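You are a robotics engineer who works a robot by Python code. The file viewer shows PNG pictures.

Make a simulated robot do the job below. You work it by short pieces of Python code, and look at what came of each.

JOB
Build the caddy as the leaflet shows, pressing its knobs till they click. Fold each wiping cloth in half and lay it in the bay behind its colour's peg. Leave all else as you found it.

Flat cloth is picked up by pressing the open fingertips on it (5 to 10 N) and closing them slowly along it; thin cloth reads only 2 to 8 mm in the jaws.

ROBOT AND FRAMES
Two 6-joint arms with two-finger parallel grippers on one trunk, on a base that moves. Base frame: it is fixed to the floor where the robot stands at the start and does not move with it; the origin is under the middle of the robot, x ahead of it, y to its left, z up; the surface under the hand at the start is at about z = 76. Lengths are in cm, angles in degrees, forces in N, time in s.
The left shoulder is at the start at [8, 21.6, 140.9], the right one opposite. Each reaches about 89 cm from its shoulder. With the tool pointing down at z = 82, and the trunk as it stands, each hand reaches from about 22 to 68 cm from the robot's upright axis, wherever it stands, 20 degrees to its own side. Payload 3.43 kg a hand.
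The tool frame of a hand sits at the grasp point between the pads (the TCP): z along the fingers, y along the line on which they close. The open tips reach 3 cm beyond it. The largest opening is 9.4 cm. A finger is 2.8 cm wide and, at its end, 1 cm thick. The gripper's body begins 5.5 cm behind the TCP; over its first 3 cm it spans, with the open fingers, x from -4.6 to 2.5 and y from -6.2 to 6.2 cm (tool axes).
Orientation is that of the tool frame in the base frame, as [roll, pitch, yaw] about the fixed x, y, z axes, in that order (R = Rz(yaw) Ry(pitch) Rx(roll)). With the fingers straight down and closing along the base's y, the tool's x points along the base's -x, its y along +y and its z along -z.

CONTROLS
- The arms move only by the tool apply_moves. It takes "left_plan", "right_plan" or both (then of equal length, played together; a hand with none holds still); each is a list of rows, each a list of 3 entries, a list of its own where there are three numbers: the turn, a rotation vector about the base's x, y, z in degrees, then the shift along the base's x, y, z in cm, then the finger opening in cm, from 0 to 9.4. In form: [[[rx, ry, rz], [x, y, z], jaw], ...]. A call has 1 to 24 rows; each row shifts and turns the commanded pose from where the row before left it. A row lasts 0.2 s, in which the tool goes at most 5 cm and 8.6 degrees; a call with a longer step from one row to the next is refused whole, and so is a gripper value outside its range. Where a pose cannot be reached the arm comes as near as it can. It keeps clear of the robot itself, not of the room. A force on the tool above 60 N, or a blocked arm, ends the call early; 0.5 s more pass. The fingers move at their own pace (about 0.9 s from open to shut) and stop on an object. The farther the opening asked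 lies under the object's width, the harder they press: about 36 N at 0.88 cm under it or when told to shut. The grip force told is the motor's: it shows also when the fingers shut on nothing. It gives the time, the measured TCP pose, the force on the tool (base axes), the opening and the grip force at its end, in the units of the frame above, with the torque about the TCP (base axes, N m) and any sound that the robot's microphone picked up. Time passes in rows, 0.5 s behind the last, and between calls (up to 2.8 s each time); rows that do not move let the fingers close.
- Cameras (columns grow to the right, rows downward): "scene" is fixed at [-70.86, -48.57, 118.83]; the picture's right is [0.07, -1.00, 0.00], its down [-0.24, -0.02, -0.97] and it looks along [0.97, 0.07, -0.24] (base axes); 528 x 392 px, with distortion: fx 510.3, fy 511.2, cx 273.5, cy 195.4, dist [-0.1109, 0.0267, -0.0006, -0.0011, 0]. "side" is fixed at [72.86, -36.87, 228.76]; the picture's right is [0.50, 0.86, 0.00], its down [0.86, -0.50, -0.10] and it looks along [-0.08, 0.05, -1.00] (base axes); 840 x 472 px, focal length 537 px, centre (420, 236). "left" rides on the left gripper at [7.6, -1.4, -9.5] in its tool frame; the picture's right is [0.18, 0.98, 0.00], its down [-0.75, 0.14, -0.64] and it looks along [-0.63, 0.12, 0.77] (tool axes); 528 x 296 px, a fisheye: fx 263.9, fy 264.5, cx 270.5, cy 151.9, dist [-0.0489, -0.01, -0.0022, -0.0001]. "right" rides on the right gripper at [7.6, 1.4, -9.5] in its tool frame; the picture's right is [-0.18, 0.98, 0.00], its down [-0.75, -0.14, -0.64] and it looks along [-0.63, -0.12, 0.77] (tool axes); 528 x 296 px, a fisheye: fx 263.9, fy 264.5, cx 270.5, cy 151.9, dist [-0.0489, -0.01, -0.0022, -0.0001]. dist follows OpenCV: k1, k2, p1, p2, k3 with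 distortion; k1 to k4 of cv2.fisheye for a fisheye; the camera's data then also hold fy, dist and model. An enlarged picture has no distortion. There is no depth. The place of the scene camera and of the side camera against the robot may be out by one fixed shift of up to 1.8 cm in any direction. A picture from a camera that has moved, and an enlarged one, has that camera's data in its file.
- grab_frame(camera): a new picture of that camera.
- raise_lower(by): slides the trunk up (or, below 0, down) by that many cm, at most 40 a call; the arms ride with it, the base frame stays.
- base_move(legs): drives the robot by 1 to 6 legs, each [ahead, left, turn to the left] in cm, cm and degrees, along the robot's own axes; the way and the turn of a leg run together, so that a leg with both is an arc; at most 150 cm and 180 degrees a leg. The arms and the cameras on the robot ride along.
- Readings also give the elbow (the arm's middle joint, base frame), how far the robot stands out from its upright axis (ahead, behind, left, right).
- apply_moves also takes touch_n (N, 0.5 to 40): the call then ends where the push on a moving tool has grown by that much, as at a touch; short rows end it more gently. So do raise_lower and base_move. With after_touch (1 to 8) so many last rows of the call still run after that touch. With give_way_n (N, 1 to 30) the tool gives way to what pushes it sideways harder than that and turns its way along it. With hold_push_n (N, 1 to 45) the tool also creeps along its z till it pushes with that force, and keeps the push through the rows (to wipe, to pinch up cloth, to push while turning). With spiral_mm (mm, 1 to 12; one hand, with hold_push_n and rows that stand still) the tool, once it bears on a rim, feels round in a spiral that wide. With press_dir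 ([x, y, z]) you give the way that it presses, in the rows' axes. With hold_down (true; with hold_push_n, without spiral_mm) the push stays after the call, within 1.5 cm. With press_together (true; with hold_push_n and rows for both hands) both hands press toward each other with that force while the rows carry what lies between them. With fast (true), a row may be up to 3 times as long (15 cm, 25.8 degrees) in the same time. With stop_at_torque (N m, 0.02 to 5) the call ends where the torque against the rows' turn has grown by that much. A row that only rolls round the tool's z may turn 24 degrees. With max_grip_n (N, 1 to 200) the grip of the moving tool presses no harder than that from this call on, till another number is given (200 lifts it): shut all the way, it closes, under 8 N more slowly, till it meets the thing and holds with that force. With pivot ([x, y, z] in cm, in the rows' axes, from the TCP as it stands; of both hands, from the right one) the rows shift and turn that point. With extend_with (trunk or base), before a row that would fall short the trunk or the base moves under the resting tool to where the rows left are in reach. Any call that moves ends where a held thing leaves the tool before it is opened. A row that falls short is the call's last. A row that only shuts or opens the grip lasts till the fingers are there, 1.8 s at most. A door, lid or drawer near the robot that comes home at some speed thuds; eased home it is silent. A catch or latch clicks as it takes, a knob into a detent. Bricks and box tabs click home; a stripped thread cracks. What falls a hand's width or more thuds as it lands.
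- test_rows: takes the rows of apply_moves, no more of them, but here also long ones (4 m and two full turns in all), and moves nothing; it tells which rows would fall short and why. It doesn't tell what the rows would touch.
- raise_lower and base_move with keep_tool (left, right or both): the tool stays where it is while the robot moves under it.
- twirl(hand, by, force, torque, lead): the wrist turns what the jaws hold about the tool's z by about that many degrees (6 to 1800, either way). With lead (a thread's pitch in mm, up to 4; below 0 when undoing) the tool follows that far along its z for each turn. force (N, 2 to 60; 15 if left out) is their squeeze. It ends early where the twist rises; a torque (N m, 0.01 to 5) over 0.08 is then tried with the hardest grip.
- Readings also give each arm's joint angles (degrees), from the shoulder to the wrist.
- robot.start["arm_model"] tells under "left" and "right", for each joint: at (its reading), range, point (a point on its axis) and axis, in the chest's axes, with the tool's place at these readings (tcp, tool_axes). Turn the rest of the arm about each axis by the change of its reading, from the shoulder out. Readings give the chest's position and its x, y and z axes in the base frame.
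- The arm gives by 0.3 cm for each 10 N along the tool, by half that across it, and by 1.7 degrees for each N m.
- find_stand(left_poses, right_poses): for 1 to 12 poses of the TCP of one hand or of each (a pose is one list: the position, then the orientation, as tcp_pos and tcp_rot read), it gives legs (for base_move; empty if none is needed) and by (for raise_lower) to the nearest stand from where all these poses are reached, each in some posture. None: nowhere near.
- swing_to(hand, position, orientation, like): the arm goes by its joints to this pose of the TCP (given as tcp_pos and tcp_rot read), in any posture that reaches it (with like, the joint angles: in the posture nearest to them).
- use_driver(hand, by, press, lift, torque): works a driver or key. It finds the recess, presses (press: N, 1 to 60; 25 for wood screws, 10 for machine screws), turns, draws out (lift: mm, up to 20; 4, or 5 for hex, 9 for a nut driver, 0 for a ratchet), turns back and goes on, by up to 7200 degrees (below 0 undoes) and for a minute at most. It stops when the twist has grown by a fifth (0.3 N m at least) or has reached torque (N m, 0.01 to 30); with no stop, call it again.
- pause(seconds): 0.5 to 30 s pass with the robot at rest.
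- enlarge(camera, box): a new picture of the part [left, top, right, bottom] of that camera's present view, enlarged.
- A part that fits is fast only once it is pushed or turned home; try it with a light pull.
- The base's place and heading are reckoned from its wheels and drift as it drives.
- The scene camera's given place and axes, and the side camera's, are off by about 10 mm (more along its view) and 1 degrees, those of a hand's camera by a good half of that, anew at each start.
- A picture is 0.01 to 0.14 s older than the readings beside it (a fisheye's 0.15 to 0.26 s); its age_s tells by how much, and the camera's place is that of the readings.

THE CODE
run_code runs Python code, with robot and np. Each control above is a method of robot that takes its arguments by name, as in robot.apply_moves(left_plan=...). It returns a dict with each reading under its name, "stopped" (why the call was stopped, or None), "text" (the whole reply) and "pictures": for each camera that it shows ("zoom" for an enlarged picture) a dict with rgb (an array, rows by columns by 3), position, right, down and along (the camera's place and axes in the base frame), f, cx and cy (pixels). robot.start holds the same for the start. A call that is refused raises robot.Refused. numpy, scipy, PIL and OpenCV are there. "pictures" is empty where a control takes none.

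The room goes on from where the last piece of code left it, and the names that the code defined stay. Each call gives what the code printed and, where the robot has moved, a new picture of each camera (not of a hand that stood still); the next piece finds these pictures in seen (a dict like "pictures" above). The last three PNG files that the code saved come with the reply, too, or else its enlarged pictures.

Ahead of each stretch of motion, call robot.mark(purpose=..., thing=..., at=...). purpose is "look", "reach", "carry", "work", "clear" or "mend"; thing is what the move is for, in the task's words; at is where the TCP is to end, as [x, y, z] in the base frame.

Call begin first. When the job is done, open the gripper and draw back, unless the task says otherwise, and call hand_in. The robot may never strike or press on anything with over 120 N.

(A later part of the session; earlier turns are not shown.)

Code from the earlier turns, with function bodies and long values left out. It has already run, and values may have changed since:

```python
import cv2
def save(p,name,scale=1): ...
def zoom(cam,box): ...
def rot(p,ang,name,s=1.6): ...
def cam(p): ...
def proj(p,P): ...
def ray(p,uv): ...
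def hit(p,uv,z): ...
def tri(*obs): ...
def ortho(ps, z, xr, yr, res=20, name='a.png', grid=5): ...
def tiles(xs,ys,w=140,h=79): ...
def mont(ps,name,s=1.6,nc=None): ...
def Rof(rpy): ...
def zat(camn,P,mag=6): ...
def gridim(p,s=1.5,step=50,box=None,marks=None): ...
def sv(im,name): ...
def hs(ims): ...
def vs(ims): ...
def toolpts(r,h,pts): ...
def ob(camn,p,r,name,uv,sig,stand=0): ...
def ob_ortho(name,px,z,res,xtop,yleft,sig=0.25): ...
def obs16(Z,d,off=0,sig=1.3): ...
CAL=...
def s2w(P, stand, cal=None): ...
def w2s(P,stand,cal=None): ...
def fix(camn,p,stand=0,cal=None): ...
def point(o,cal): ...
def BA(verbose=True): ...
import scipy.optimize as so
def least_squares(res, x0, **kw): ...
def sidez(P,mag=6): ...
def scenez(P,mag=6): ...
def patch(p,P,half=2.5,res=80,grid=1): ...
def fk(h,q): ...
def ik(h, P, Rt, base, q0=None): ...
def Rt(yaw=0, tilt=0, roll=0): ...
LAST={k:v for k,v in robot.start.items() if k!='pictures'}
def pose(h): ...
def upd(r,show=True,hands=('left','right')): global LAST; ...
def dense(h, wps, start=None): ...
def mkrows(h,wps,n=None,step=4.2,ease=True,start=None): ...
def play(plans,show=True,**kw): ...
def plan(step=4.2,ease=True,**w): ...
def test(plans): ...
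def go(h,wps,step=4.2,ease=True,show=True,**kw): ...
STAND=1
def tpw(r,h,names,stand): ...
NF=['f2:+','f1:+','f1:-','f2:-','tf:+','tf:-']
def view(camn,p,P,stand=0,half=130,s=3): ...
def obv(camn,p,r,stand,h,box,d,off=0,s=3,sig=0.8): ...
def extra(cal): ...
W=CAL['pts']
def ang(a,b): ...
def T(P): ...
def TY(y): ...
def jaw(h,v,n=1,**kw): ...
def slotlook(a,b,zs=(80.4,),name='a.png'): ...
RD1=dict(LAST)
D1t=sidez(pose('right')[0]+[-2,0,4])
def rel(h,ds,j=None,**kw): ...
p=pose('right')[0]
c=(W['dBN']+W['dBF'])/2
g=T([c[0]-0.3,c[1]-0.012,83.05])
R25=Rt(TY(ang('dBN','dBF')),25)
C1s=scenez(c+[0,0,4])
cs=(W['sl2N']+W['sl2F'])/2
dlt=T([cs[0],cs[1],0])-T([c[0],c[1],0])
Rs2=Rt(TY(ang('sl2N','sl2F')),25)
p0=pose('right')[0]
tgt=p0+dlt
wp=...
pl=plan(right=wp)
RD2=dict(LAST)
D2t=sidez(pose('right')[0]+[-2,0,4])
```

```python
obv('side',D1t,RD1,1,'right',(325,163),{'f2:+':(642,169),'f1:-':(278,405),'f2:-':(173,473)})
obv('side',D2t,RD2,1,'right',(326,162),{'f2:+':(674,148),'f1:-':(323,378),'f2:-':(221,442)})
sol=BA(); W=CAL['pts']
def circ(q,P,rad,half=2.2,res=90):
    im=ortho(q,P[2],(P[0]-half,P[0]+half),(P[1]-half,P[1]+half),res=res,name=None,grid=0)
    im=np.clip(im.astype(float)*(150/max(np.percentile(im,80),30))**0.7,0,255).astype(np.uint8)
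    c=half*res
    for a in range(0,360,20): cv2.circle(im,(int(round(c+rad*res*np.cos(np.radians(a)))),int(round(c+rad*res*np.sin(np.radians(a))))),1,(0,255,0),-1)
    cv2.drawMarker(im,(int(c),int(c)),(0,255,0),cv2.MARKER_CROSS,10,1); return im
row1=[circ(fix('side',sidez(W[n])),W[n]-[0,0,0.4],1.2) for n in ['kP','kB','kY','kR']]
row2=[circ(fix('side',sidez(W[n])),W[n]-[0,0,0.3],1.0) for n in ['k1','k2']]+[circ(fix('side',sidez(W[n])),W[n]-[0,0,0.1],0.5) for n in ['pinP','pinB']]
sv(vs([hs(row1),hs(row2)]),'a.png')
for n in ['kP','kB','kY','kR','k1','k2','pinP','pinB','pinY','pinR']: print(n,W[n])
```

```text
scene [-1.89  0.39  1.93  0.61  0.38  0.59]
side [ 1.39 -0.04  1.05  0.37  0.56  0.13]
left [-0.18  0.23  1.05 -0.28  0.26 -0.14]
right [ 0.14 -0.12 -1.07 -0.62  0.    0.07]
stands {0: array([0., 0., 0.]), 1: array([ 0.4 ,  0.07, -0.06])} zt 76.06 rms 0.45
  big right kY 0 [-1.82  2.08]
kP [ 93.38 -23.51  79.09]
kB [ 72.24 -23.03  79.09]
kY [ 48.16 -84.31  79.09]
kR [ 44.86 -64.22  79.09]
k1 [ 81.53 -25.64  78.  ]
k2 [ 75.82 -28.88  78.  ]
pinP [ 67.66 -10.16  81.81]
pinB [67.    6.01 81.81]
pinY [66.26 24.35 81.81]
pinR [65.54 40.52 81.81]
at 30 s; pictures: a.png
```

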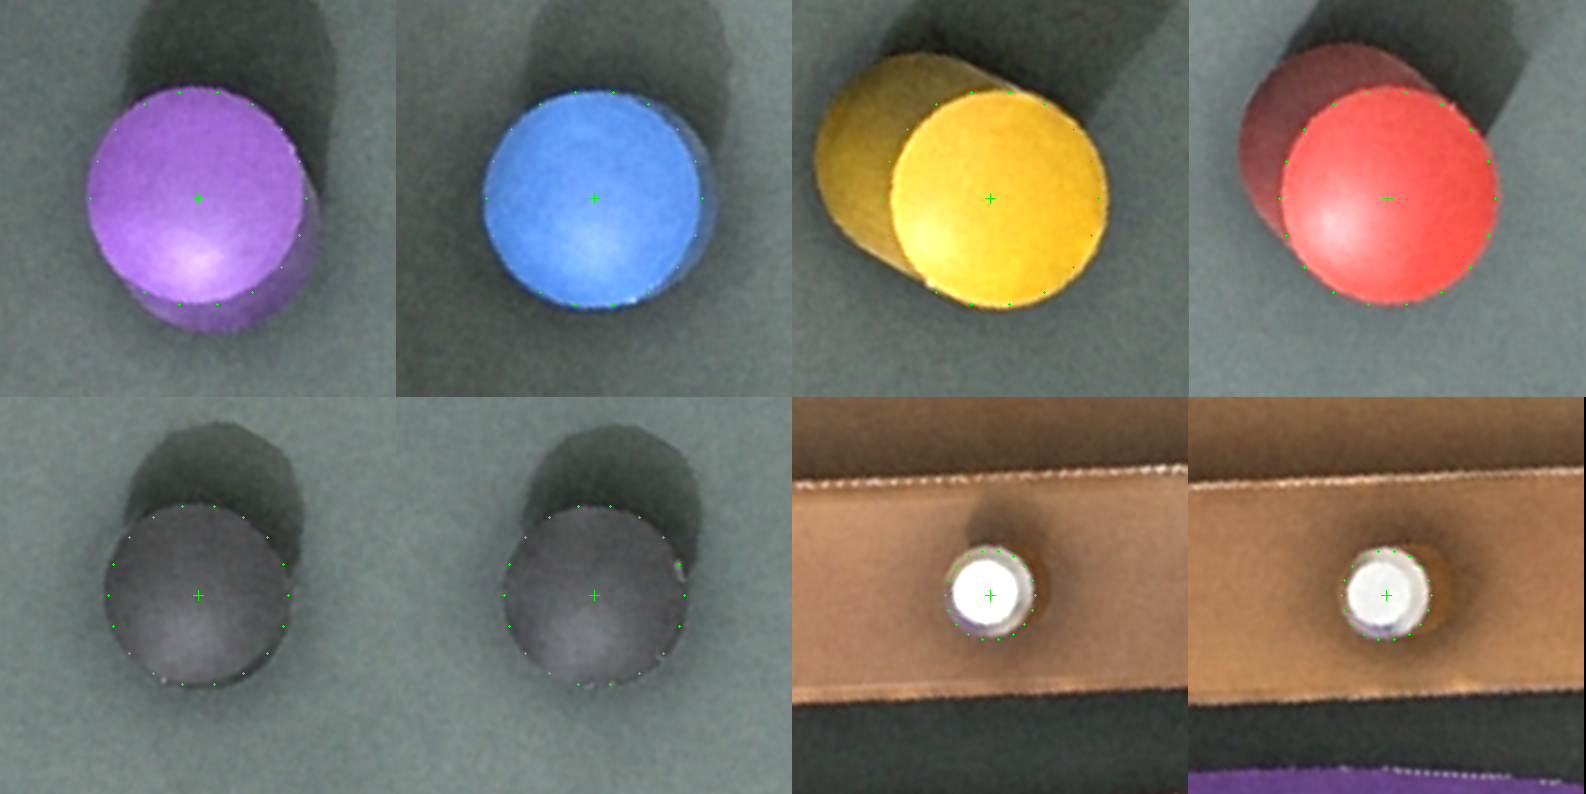

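```python
K={n:W[n]+np.array(d+[0]) for n,d in dict(kP=[.04,.03],kB=[-.01,.02],kY=[-.02,-.1],kR=[.04,-.03],k1=[.02,.01],k2=[0,-.01],pinP=[.04,.03],pinB=[.03,.01],pinY=[.03,0.01],pinR=[0.03,0.01]).items()}
def grasp_at(P,yaw,z,back=0.6):
    return T([P[0]-back*np.cos(np.radians(yaw)),P[1]-back*np.sin(np.radians(yaw)),z])
robot.mark(purpose='clear',thing='second divider',at=[80,33,88])
r=jaw('right',3.2,show=False); p=pose('right')[0]
g=grasp_at(K['kP'],2.4,80.1); R25=Rt(2.4,25)
pl=plan(right=[(p+[-0.3,0,4],None),([80.5,24,93],None,3.6),([82,8,93.5],None,4.4),([90,-18,89],R25),(g+[-0.4,0,4],R25),(g,R25)]); print(test(pl))
robot.mark(purpose='reach',thing='purple knob',at=g.tolist())
r=play(pl); print(g)
def handlook(P,h='right',w=130):
    p=seen_now(h); u=proj(fix(h,p,STAND),P); u=np.clip(u,[w/2,w*.28],[528-w/2,296-w*.28])
    z=zoom(h,[float(u[0]-w/2),float(u[1]-w*0.28),float(u[0]+w/2),float(u[1]+w*0.28)]); return z
def seen_now(h): return robot.grab_frame(camera=h)['pictures'][h]
hz=handlook(K['kP']-[0,0,1.5]); print({k:v for k,v in hz.items() if k!='rgb'})
sv(hs([gridim(hz,1.6),gridim(scenez(K['kP']+[0,0,2]),1.6)]),'a.png')
slotlook('sl2N','sl2F',name='b.png')
sv(hs([circ(fix('side',sidez(K[n])),K[n]-[0,0,0.1],0.5) for n in ['pinY','pinR']]+[circ(fix('side',sidez(W[n])),W[n]-[0,0,0.2],0.4) for n in ['postN','postF']]),'c.png')
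```

```text
every row is in reach
right pos [92.51, -23.45, 80.13] rot [-180.0, 25.3, -177.6] F [0.6, -0.8, 0.0] T [0.15, -0.07, 0.05] gap 4.43 grip 0.0
  t 34.6 chest [25.66, 6.36, 126.96] stopped: None | right joints allow a turn about the tool's z of: [180.0, -160.0]
[ 92.45 -23.49  80.1 ]
{'position': array([ 81.55, -22.5 ,  85.53]), 'right': array([0.13, 0.99, 0.08]), 'down': array([ 0.41, -0.12,  0.9 ]), 'along': array([ 0.9 , -0.08, -0.42]), 'f': 1010.8, 'cx': 284.7, 'cy': 430.5, 'age_s': 0.202}
at 35 s; pictures: scene, right, side, a.png, b.png, c.png
```

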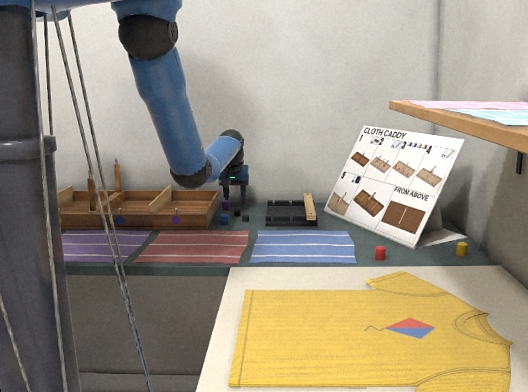

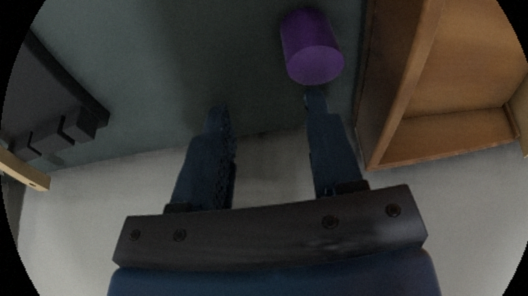

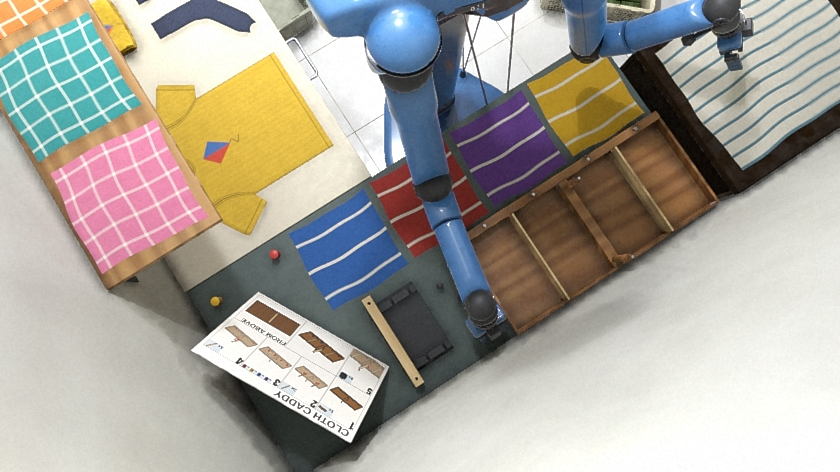

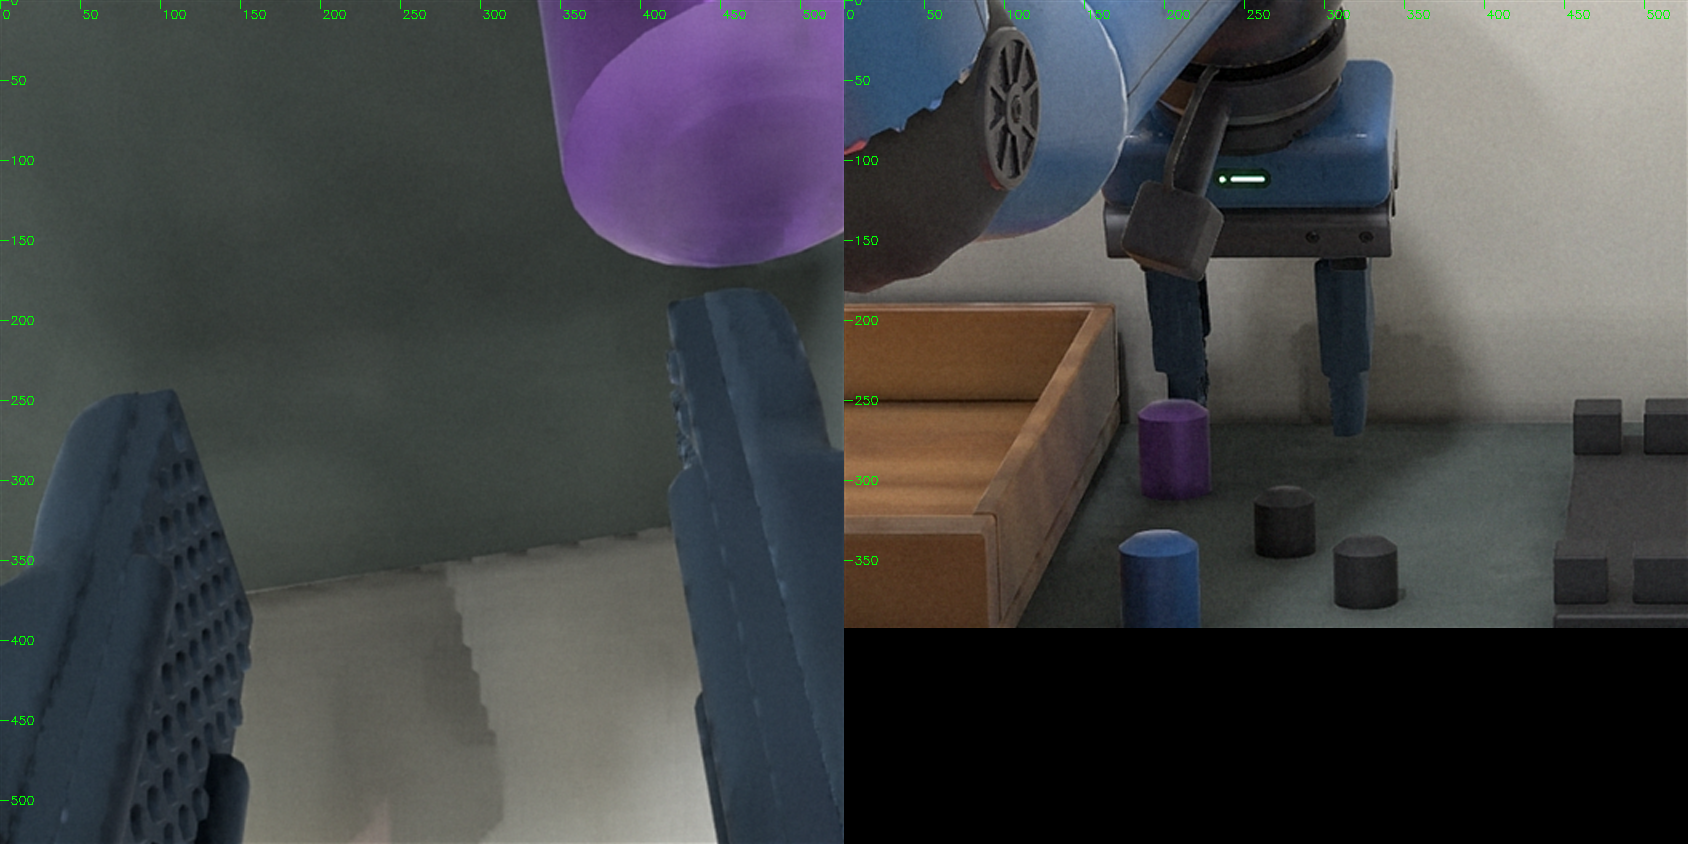

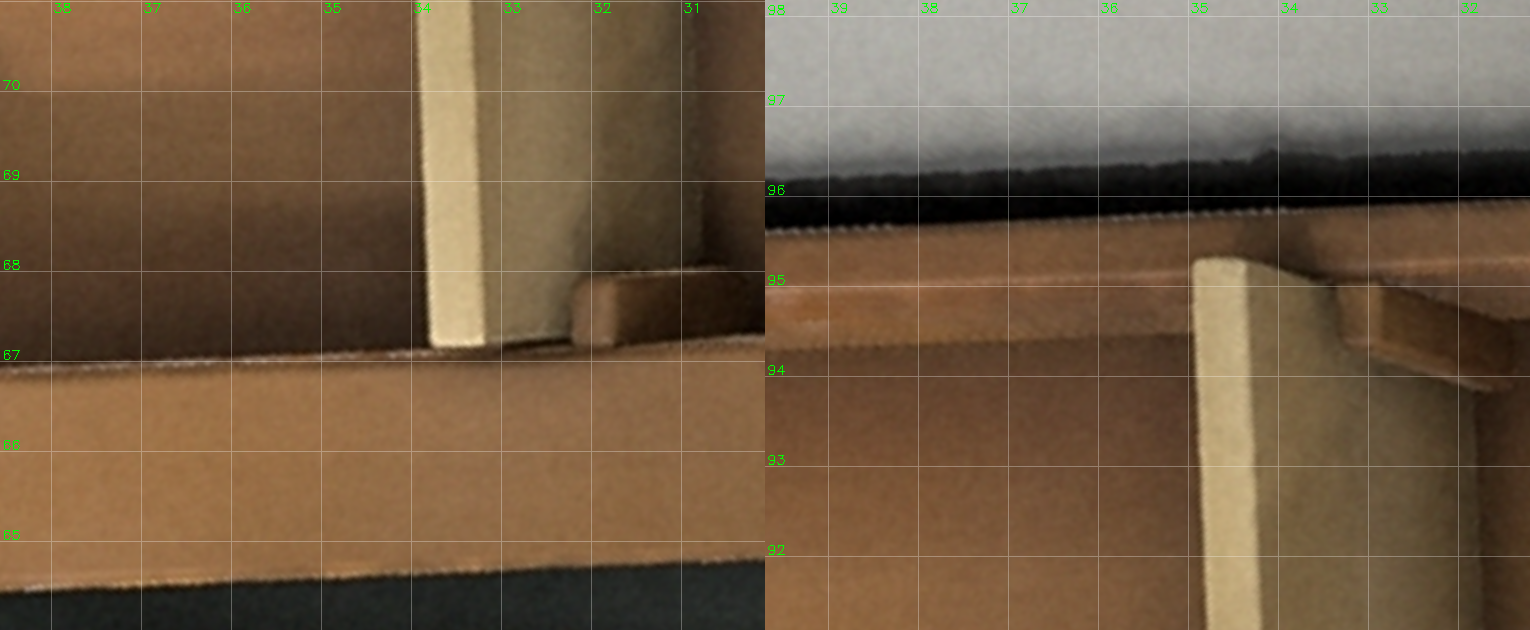

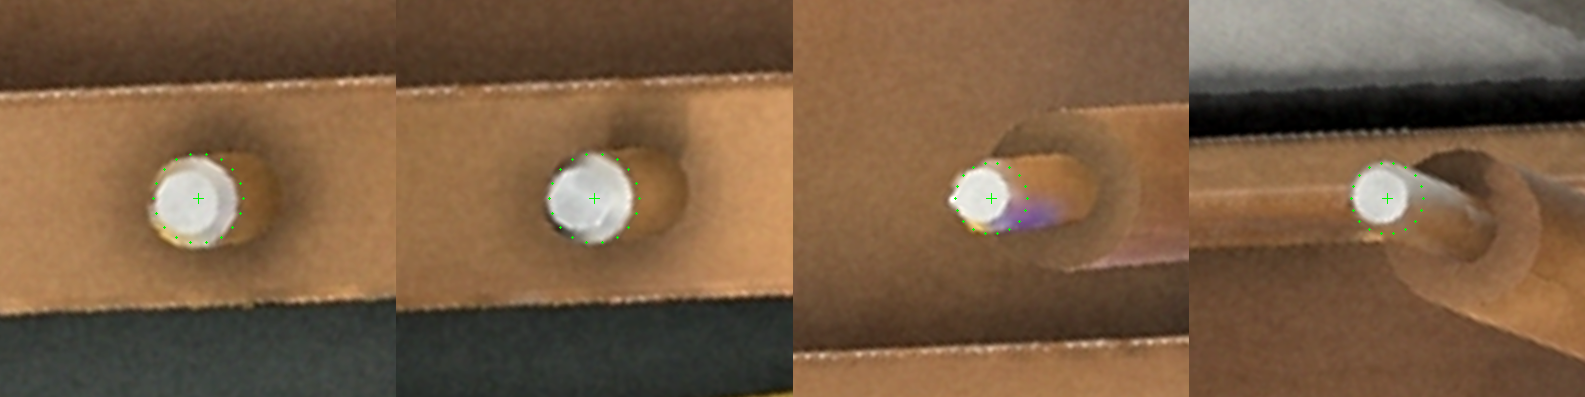

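```python
zs=scenez(K['kP']+[0,0,2]); hp=seen['right']
sv(hs([gridim(zs,4,step=10,box=(130,220,330,350)),gridim(hp,5,step=10,box=(240,0,400,110))]),'a.png')
for row in pl['right'][-6:]: print(np.round(row[1],2))
print(tri((fix('scene',zs),(206.5,252)),(fix('right',hp,1),(315,68))))
```

```text
[ 1.42 -3.86 -0.98]
[ 1.32 -3.6  -1.13]
[ 1.25 -3.74 -1.78]
[ 1.08 -2.69 -3.14]
[ 0.36 -0.03 -2.72]
[ 0.1   0.   -1.61]
(array([ 88.6 , -20.98,  79.09]), [0.012, 0.012])
at 35 s; pictures: a.png
```

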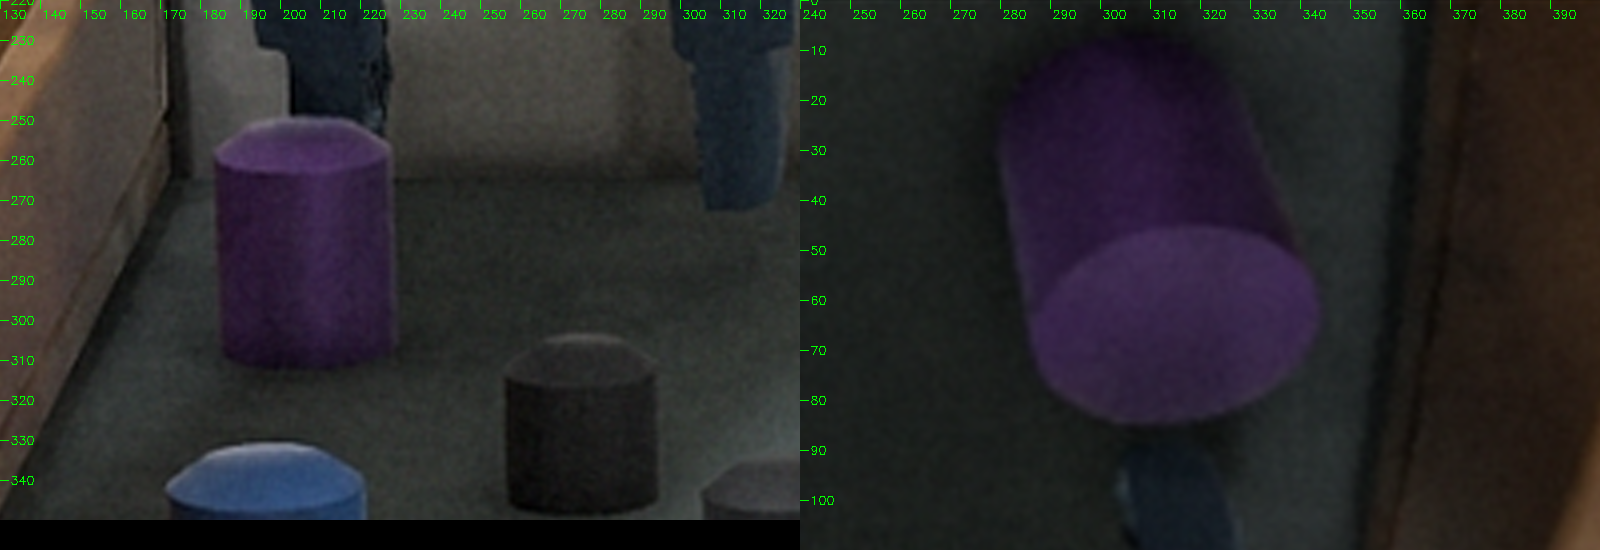

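```python
K['kP']=np.array([88.6,-20.99,79.09])
g=grasp_at(K['kP']+[0,-0.04,0],2.4,80.1); p=pose('right')[0]
robot.mark(purpose='mend',thing='purple knob',at=g.tolist())
a=np.array([p[0],g[1]+(p[0]-g[0])*0.042-0.25,g[2]])
d1=a-p; d2=g-a
rows=[[[0,0,0],[0,0.3,0],3.0],[[0,0,0],[0,0.3,0],3.0],[[0,0,0],list((d1-[0,.6,0])*0.6),3.0],[[0,0,0],list((d1-[0,.6,0])*0.4),3.0],[[0,0,0],[-0.5,0.22,0],3.0]]+[[[0,0,0],list((d2-[-0.5,0.22,0])/5),3.0]]*5
rows=[[r_[0],[float(v) for v in r_[1]],r_[2]] for r_ in rows]
r=play({'right':rows}); print(g)
zs=scenez(K['kP']+[0,0,2]); hp=r['pictures']['right']
sv(hs([gridim(zs,3,step=20,box=(130,130,400,350)),gridim(hp,4,step=20,box=(190,20,390,185),marks=proj(fix('right',hp,1),[K['kP']]))]),'a.png')
```

```text
right pos [87.55, -21.1, 80.1] rot [-180.0, 25.3, -177.6] F [0.3, -0.6, 1.0] T [0.11, 0.09, -0.03] gap 3.02 grip 0.1
  t 37.1 chest [25.64, 6.37, 126.96] stopped: None | right joints allow a turn about the tool's z of: [180.0, -160.0]
[ 87.63 -21.05  80.1 ]
Traceback (most recent call last):
  File "code26", line 10, in <module>
    zs=scenez(K['kP']+[0,0,2]); hp=r['pictures']['right']
                                   ~~~~~~~~~~~~~^^^^^^^^^
KeyError: 'right'
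at 37 s; pictures: scene, right, side, 134_zoom.png
```

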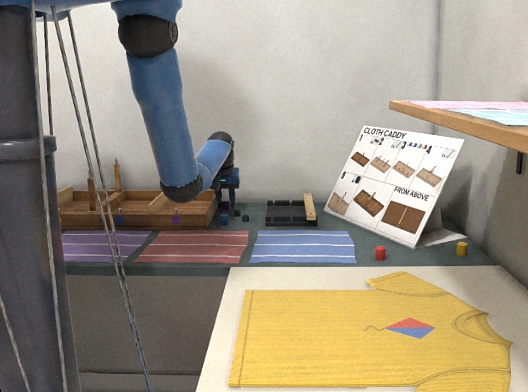

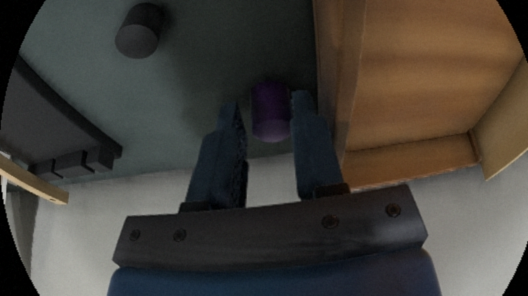

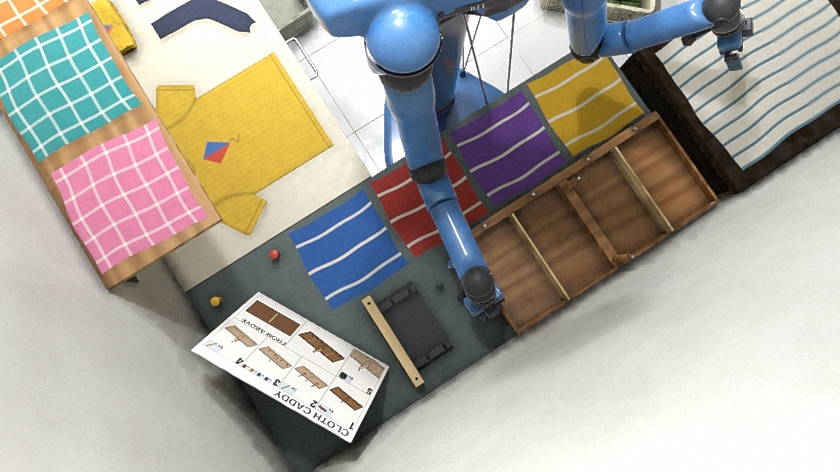

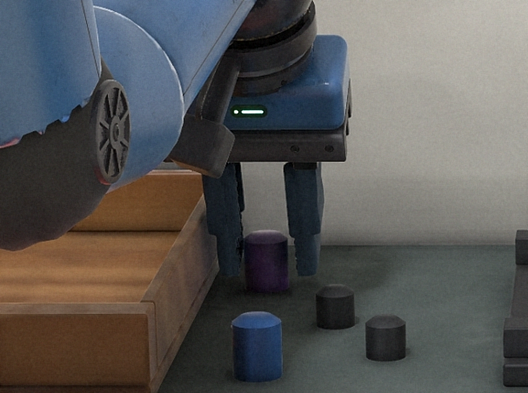

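```python
r=jaw('right',0)
def ring(P,rad,z,n=24):
    a=np.linspace(0,2*np.pi,n,endpoint=False); return np.stack([P[0]+rad*np.cos(a),P[1]+rad*np.sin(a),np.full(n,z)],1)
def dots(p,q,pts,s=1.6,box=None,gain=True):
    rgb=p['rgb']
    if gain: rgb=np.clip(255*(rgb/255.)**0.65,0,255).astype(np.uint8)
    im=gridim(rgb,s,step=50,box=box); x0,y0=(box[0],box[1]) if box else (0,0)
    for u in proj(q,pts):
        if np.abs(u).max()<1e4: cv2.circle(im,(int(round((u[0]-x0)*s)),int(round((u[1]-y0)*s))),1,(0,255,0),-1)
    return im
def handz(P,h='right',w=150):
    p=seen_now(h); u=proj(fix(h,p,STAND),P); u=np.clip(u,[w/2,w*.28],[528-w/2,296-w*.28])
    return zoom(h,[float(u[0]-w/2),float(u[1]-w*0.28),float(u[0]+w/2),float(u[1]+w*0.28)])
def knobpts(B,rad=1.2,hh=2.62): return np.vstack([ring(B,rad,B[2]),ring(B,rad,B[2]+hh)])
def held(B):
    # store base point of held knob in tool frame
    p,R=pose('right'); return R.T@(T(B)-p)
def heldW(t):
    p,R=pose('right'); return s2w(p+R@t,STAND)
B=np.array([K['kP'][0],K['kP'][1],76.06]); HK=held(B); print(HK); HK[1]=0
hz=handz(B+[0,0,1.5]); sv(dots(hz,fix('right',hz,STAND),knobpts(heldW(HK)),2),'a.png'); print(hz['rgb'].shape)
```

```text
right pos [87.57, -21.09, 80.07] rot [-180.0, 25.3, -177.6] F [0.4, -0.5, 1.2] T [0.08, 0.08, -0.04] gap 2.27 grip 36.2
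  t 37.8 chest [25.66, 6.38, 126.96] stopped: None | right joints allow a turn about the tool's z of: [180.0, -160.0]
[1.12 0.08 3.91]
(528, 528, 3)
at 38 s; pictures: scene, right, side, a.png
```

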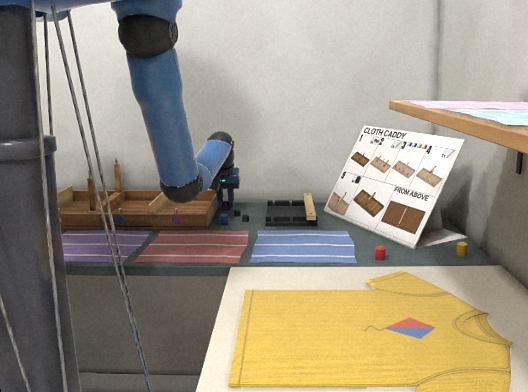

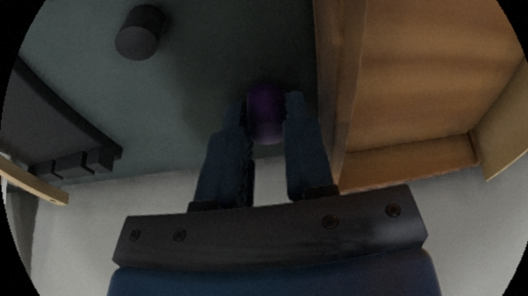

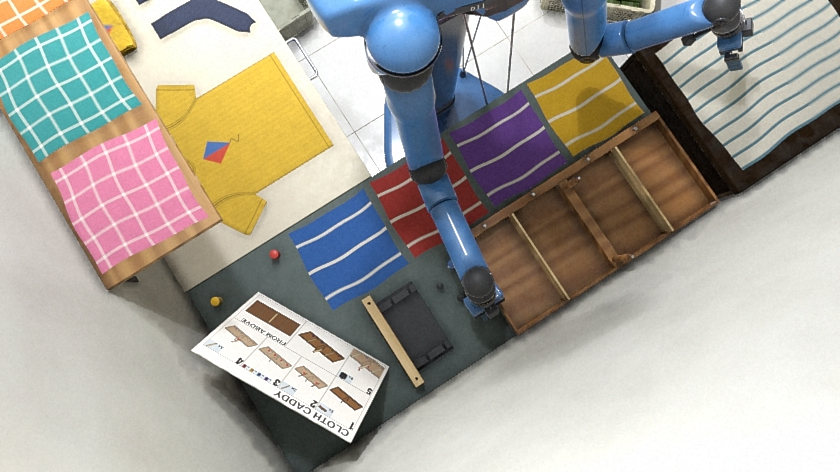

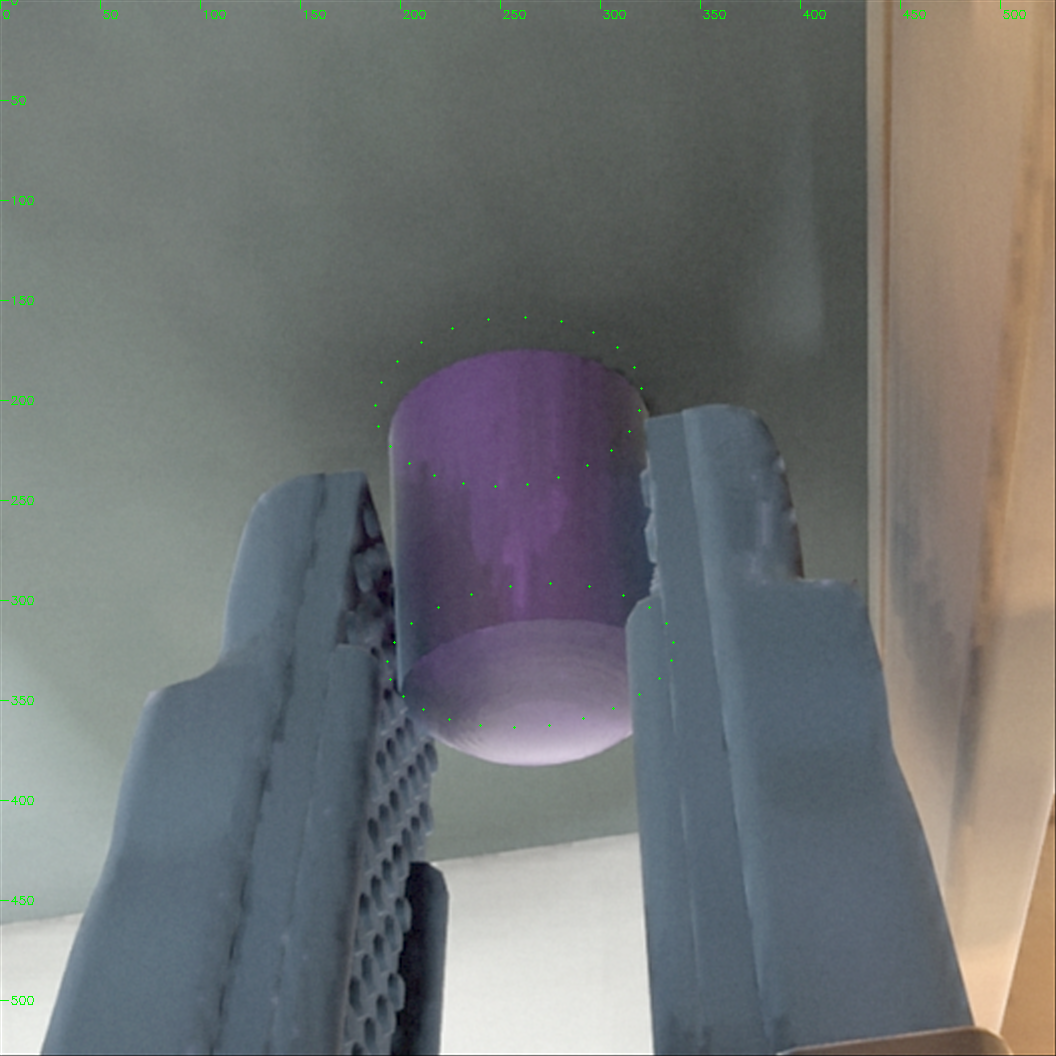

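```python
def fitknob(hz,B0,obs,rad=1.2,hh=2.62,free_z=False):
    # obs: list of (which ring 0/1, (u,v)) points lying on the rims
    q=fix('right',hz,STAND)
    def f(x):
        B=B0+np.array([x[0],x[1],x[2] if free_z else 0]); e=[]
        for k,uv in obs:
            P=hit(q,uv,B[2]+k*hh); e.append(np.hypot(P[0]-B[0],P[1]-B[1])-rad)
        return e+[0.01*x[2]]
    s=so.least_squares(f,[0.3,0,0]); return B0+np.array([s.x[0],s.x[1],s.x[2] if free_z else 0]),s.fun
B2,e=fitknob(hz,B,[(0,(262,175)),(0,(225,183)),(0,(205,196)),(0,(300,182)),(0,(315,194)),(1,(275,310)),(1,(240,314)),(1,(215,326)),(1,(305,313))]); print(B2,e,held(B2))
HK=held(B2); HK[1]=0
im1=dots(hz,fix('right',hz,STAND),knobpts(heldW(HK)),2,box=(130,100,400,420))
def over(pin,t,R,dz): return T(K[pin]+[0,0,dz])-R@t
p=pose('right')[0]; R25=Rt(2.4,25.15); hv=over('pinP',HK,R25,0.6)
robot.mark(purpose='carry',thing='purple knob',at=(hv-[0,0,2]).tolist())
r=go('right',[(p+[-0.3,-0.25,3],None),(p+[-4,0.5,7.5],R25),(hv+[1.5,-0.8,2.0],R25),(hv,R25)],step=3.5); print(hv)
def pinview(pin,t,rad=1.2,hh=2.62,prad=0.5,name='a.png',extra=None):
    global hz,zs
    hz=handz(K[pin]+[0,0,1.0]); pts=np.vstack([knobpts(heldW(t),rad,hh),ring(K[pin],prad,K[pin][2]-0.1,12),ring(K[pin],prad,K[pin][2]-1.4,12)])
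    zs=scenez(K[pin]+[0,0,2]); u=proj(fix('scene',zs),K[pin]+[0,0,1]).astype(int)
    ims=[dots(hz,fix('right',hz,STAND),pts,2,box=(100,60,430,480)),dots(zs,fix('scene',zs),pts,4,box=(u[0]-80,u[1]-100,u[0]+80,u[1]+80))]
    sv(hs(ims+([extra] if extra is not None else [])),name)
pinview('pinP',HK,extra=im1)
```

```text
[ 89.1  -21.06  76.06] [ 0.06  0.05  0.03  0.05  0.01 -0.07 -0.02 -0.03 -0.07  0.  ] [ 0.67 -0.02  4.12]
right pos [66.16, -10.17, 86.45] rot [-180.0, 25.3, -177.6] F [1.9, 0.4, -0.8] T [0.16, 0.2, -0.02] gap 2.27 grip 35.8
  t 40.2 chest [25.64, 6.37, 126.96] stopped: None | right joints allow a turn about the tool's z of: [160.0, -180.0]
[ 66.17 -10.2   86.42]
at 40 s; pictures: scene, right, side, a.png
```

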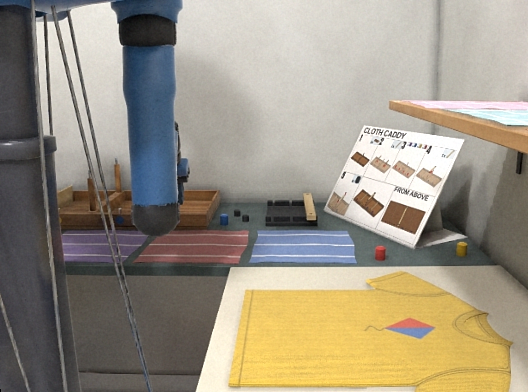

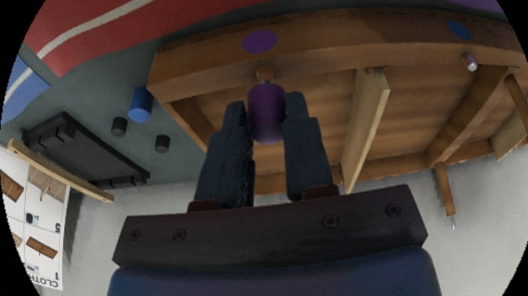

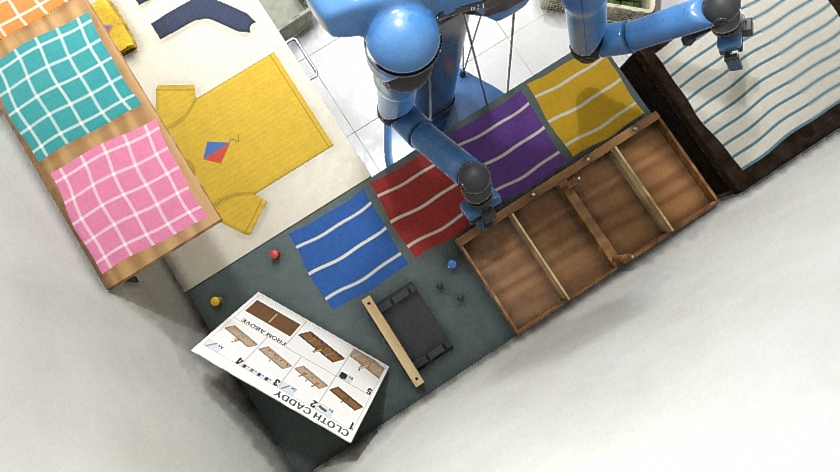

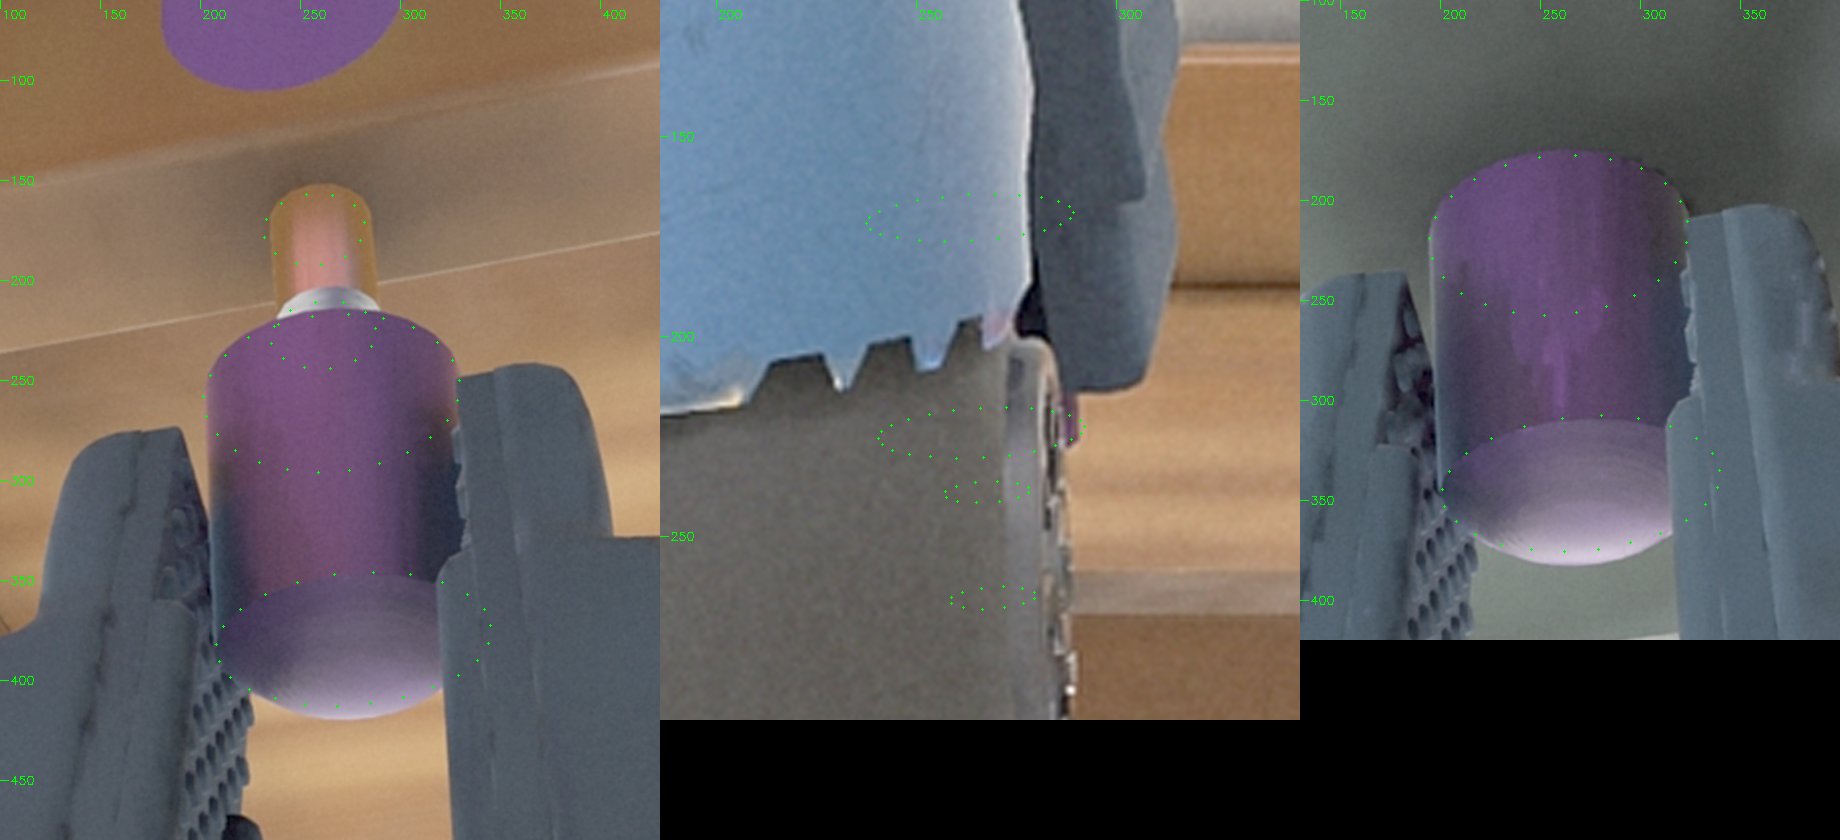

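```python
robot.mark(purpose='work',thing='purple knob',at=[66.1,-10.2,84.4])
r=rel('right',[[-0.07,0,-0.3]]+[[0,0,-0.3]]*7,touch_n=7)
pinview('pinP',HK)
```

```text
right pos [66.22, -10.2, 85.79] rot [-179.9, 25.3, -177.6] F [1.5, 0.7, -0.3] T [-0.2, -0.07, -0.04] gap 2.27 grip 35.6
  t 41.6 chest [25.67, 6.38, 126.95] stopped: stopped in row 5 (right hand): the force on the tool changed by as much as was asked; the commanded pose now lies on the row's line, as far along as the tool got | right joints allow a turn about the tool's z of: [160.0, -180.0] / stopped in row 5 (right hand): the force on the tool changed by as much as was asked; the commanded pose now lies on the row's line, as far along as the tool got
at 42 s; pictures: scene, right, side, a.png
```

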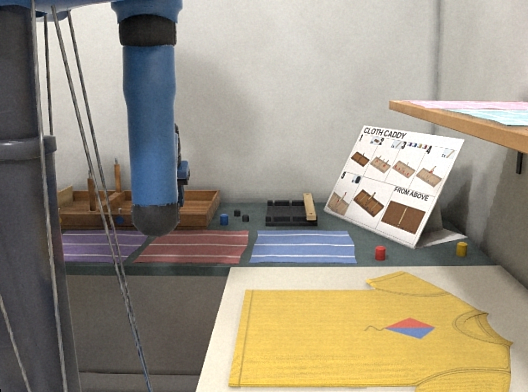

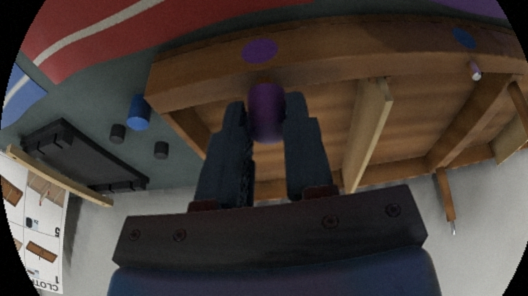

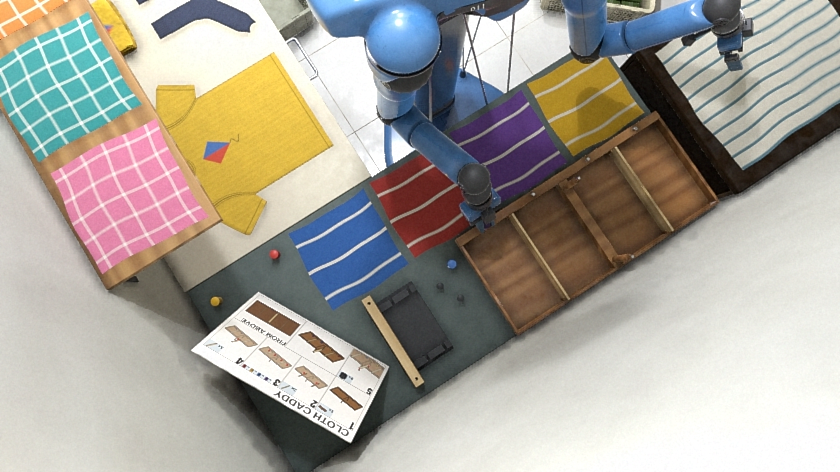

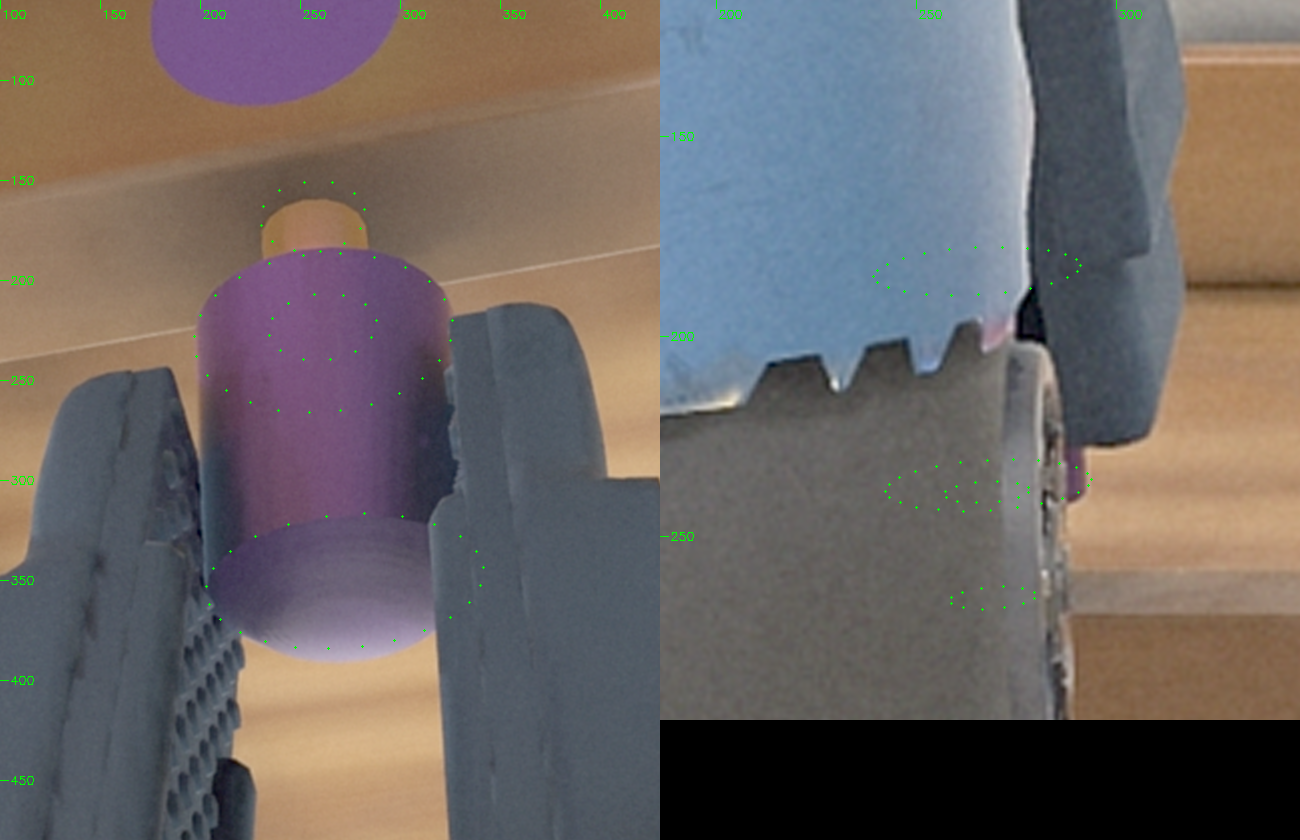

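```python
sv(hs([circ(fix('side',sidez(K[n])),K[n]-[0,0,0.1],0.5) for n in ['pinB','pinY','pinR']]),'b.png')
hz2=handz(K['pinP']+[0,0,1.0]); q=fix('right',hz2,STAND)
pts=np.vstack([knobpts(heldW(HK)),ring(K['pinP'],0.5,80.41,12)])
sv(dots(hz2,q,pts,5,box=(170,110,350,260)),'a.png')
hp=seen_now('right'); sv(gridim(hp,3.2,step=20,marks=proj(fix('right',hp,1),[K[n] for n in ['pinB','kB','k1','k2']]+[W['postF'],W['barF'],W['trFR']])),'c.png')
print(upd(robot.pause(seconds=0.5)) is None)
```

```text
left pos [60.42, 65.08, 98.98] rot [-180.0, 38.1, -124.7] F [-2.5, 0.3, 1.3] T [-0.16, -0.24, -0.01] gap 9.4 grip 0.0
right pos [66.22, -10.2, 85.8] rot [-180.0, 25.4, -177.6] F [1.7, 1.3, -0.5] T [-0.22, -0.16, -0.14] gap 2.27 grip 35.7
  t 42.1 chest [25.69, 6.38, 126.96] stopped: None | 
False
at 42 s; pictures: scene, side, b.png, a.png, c.png
```

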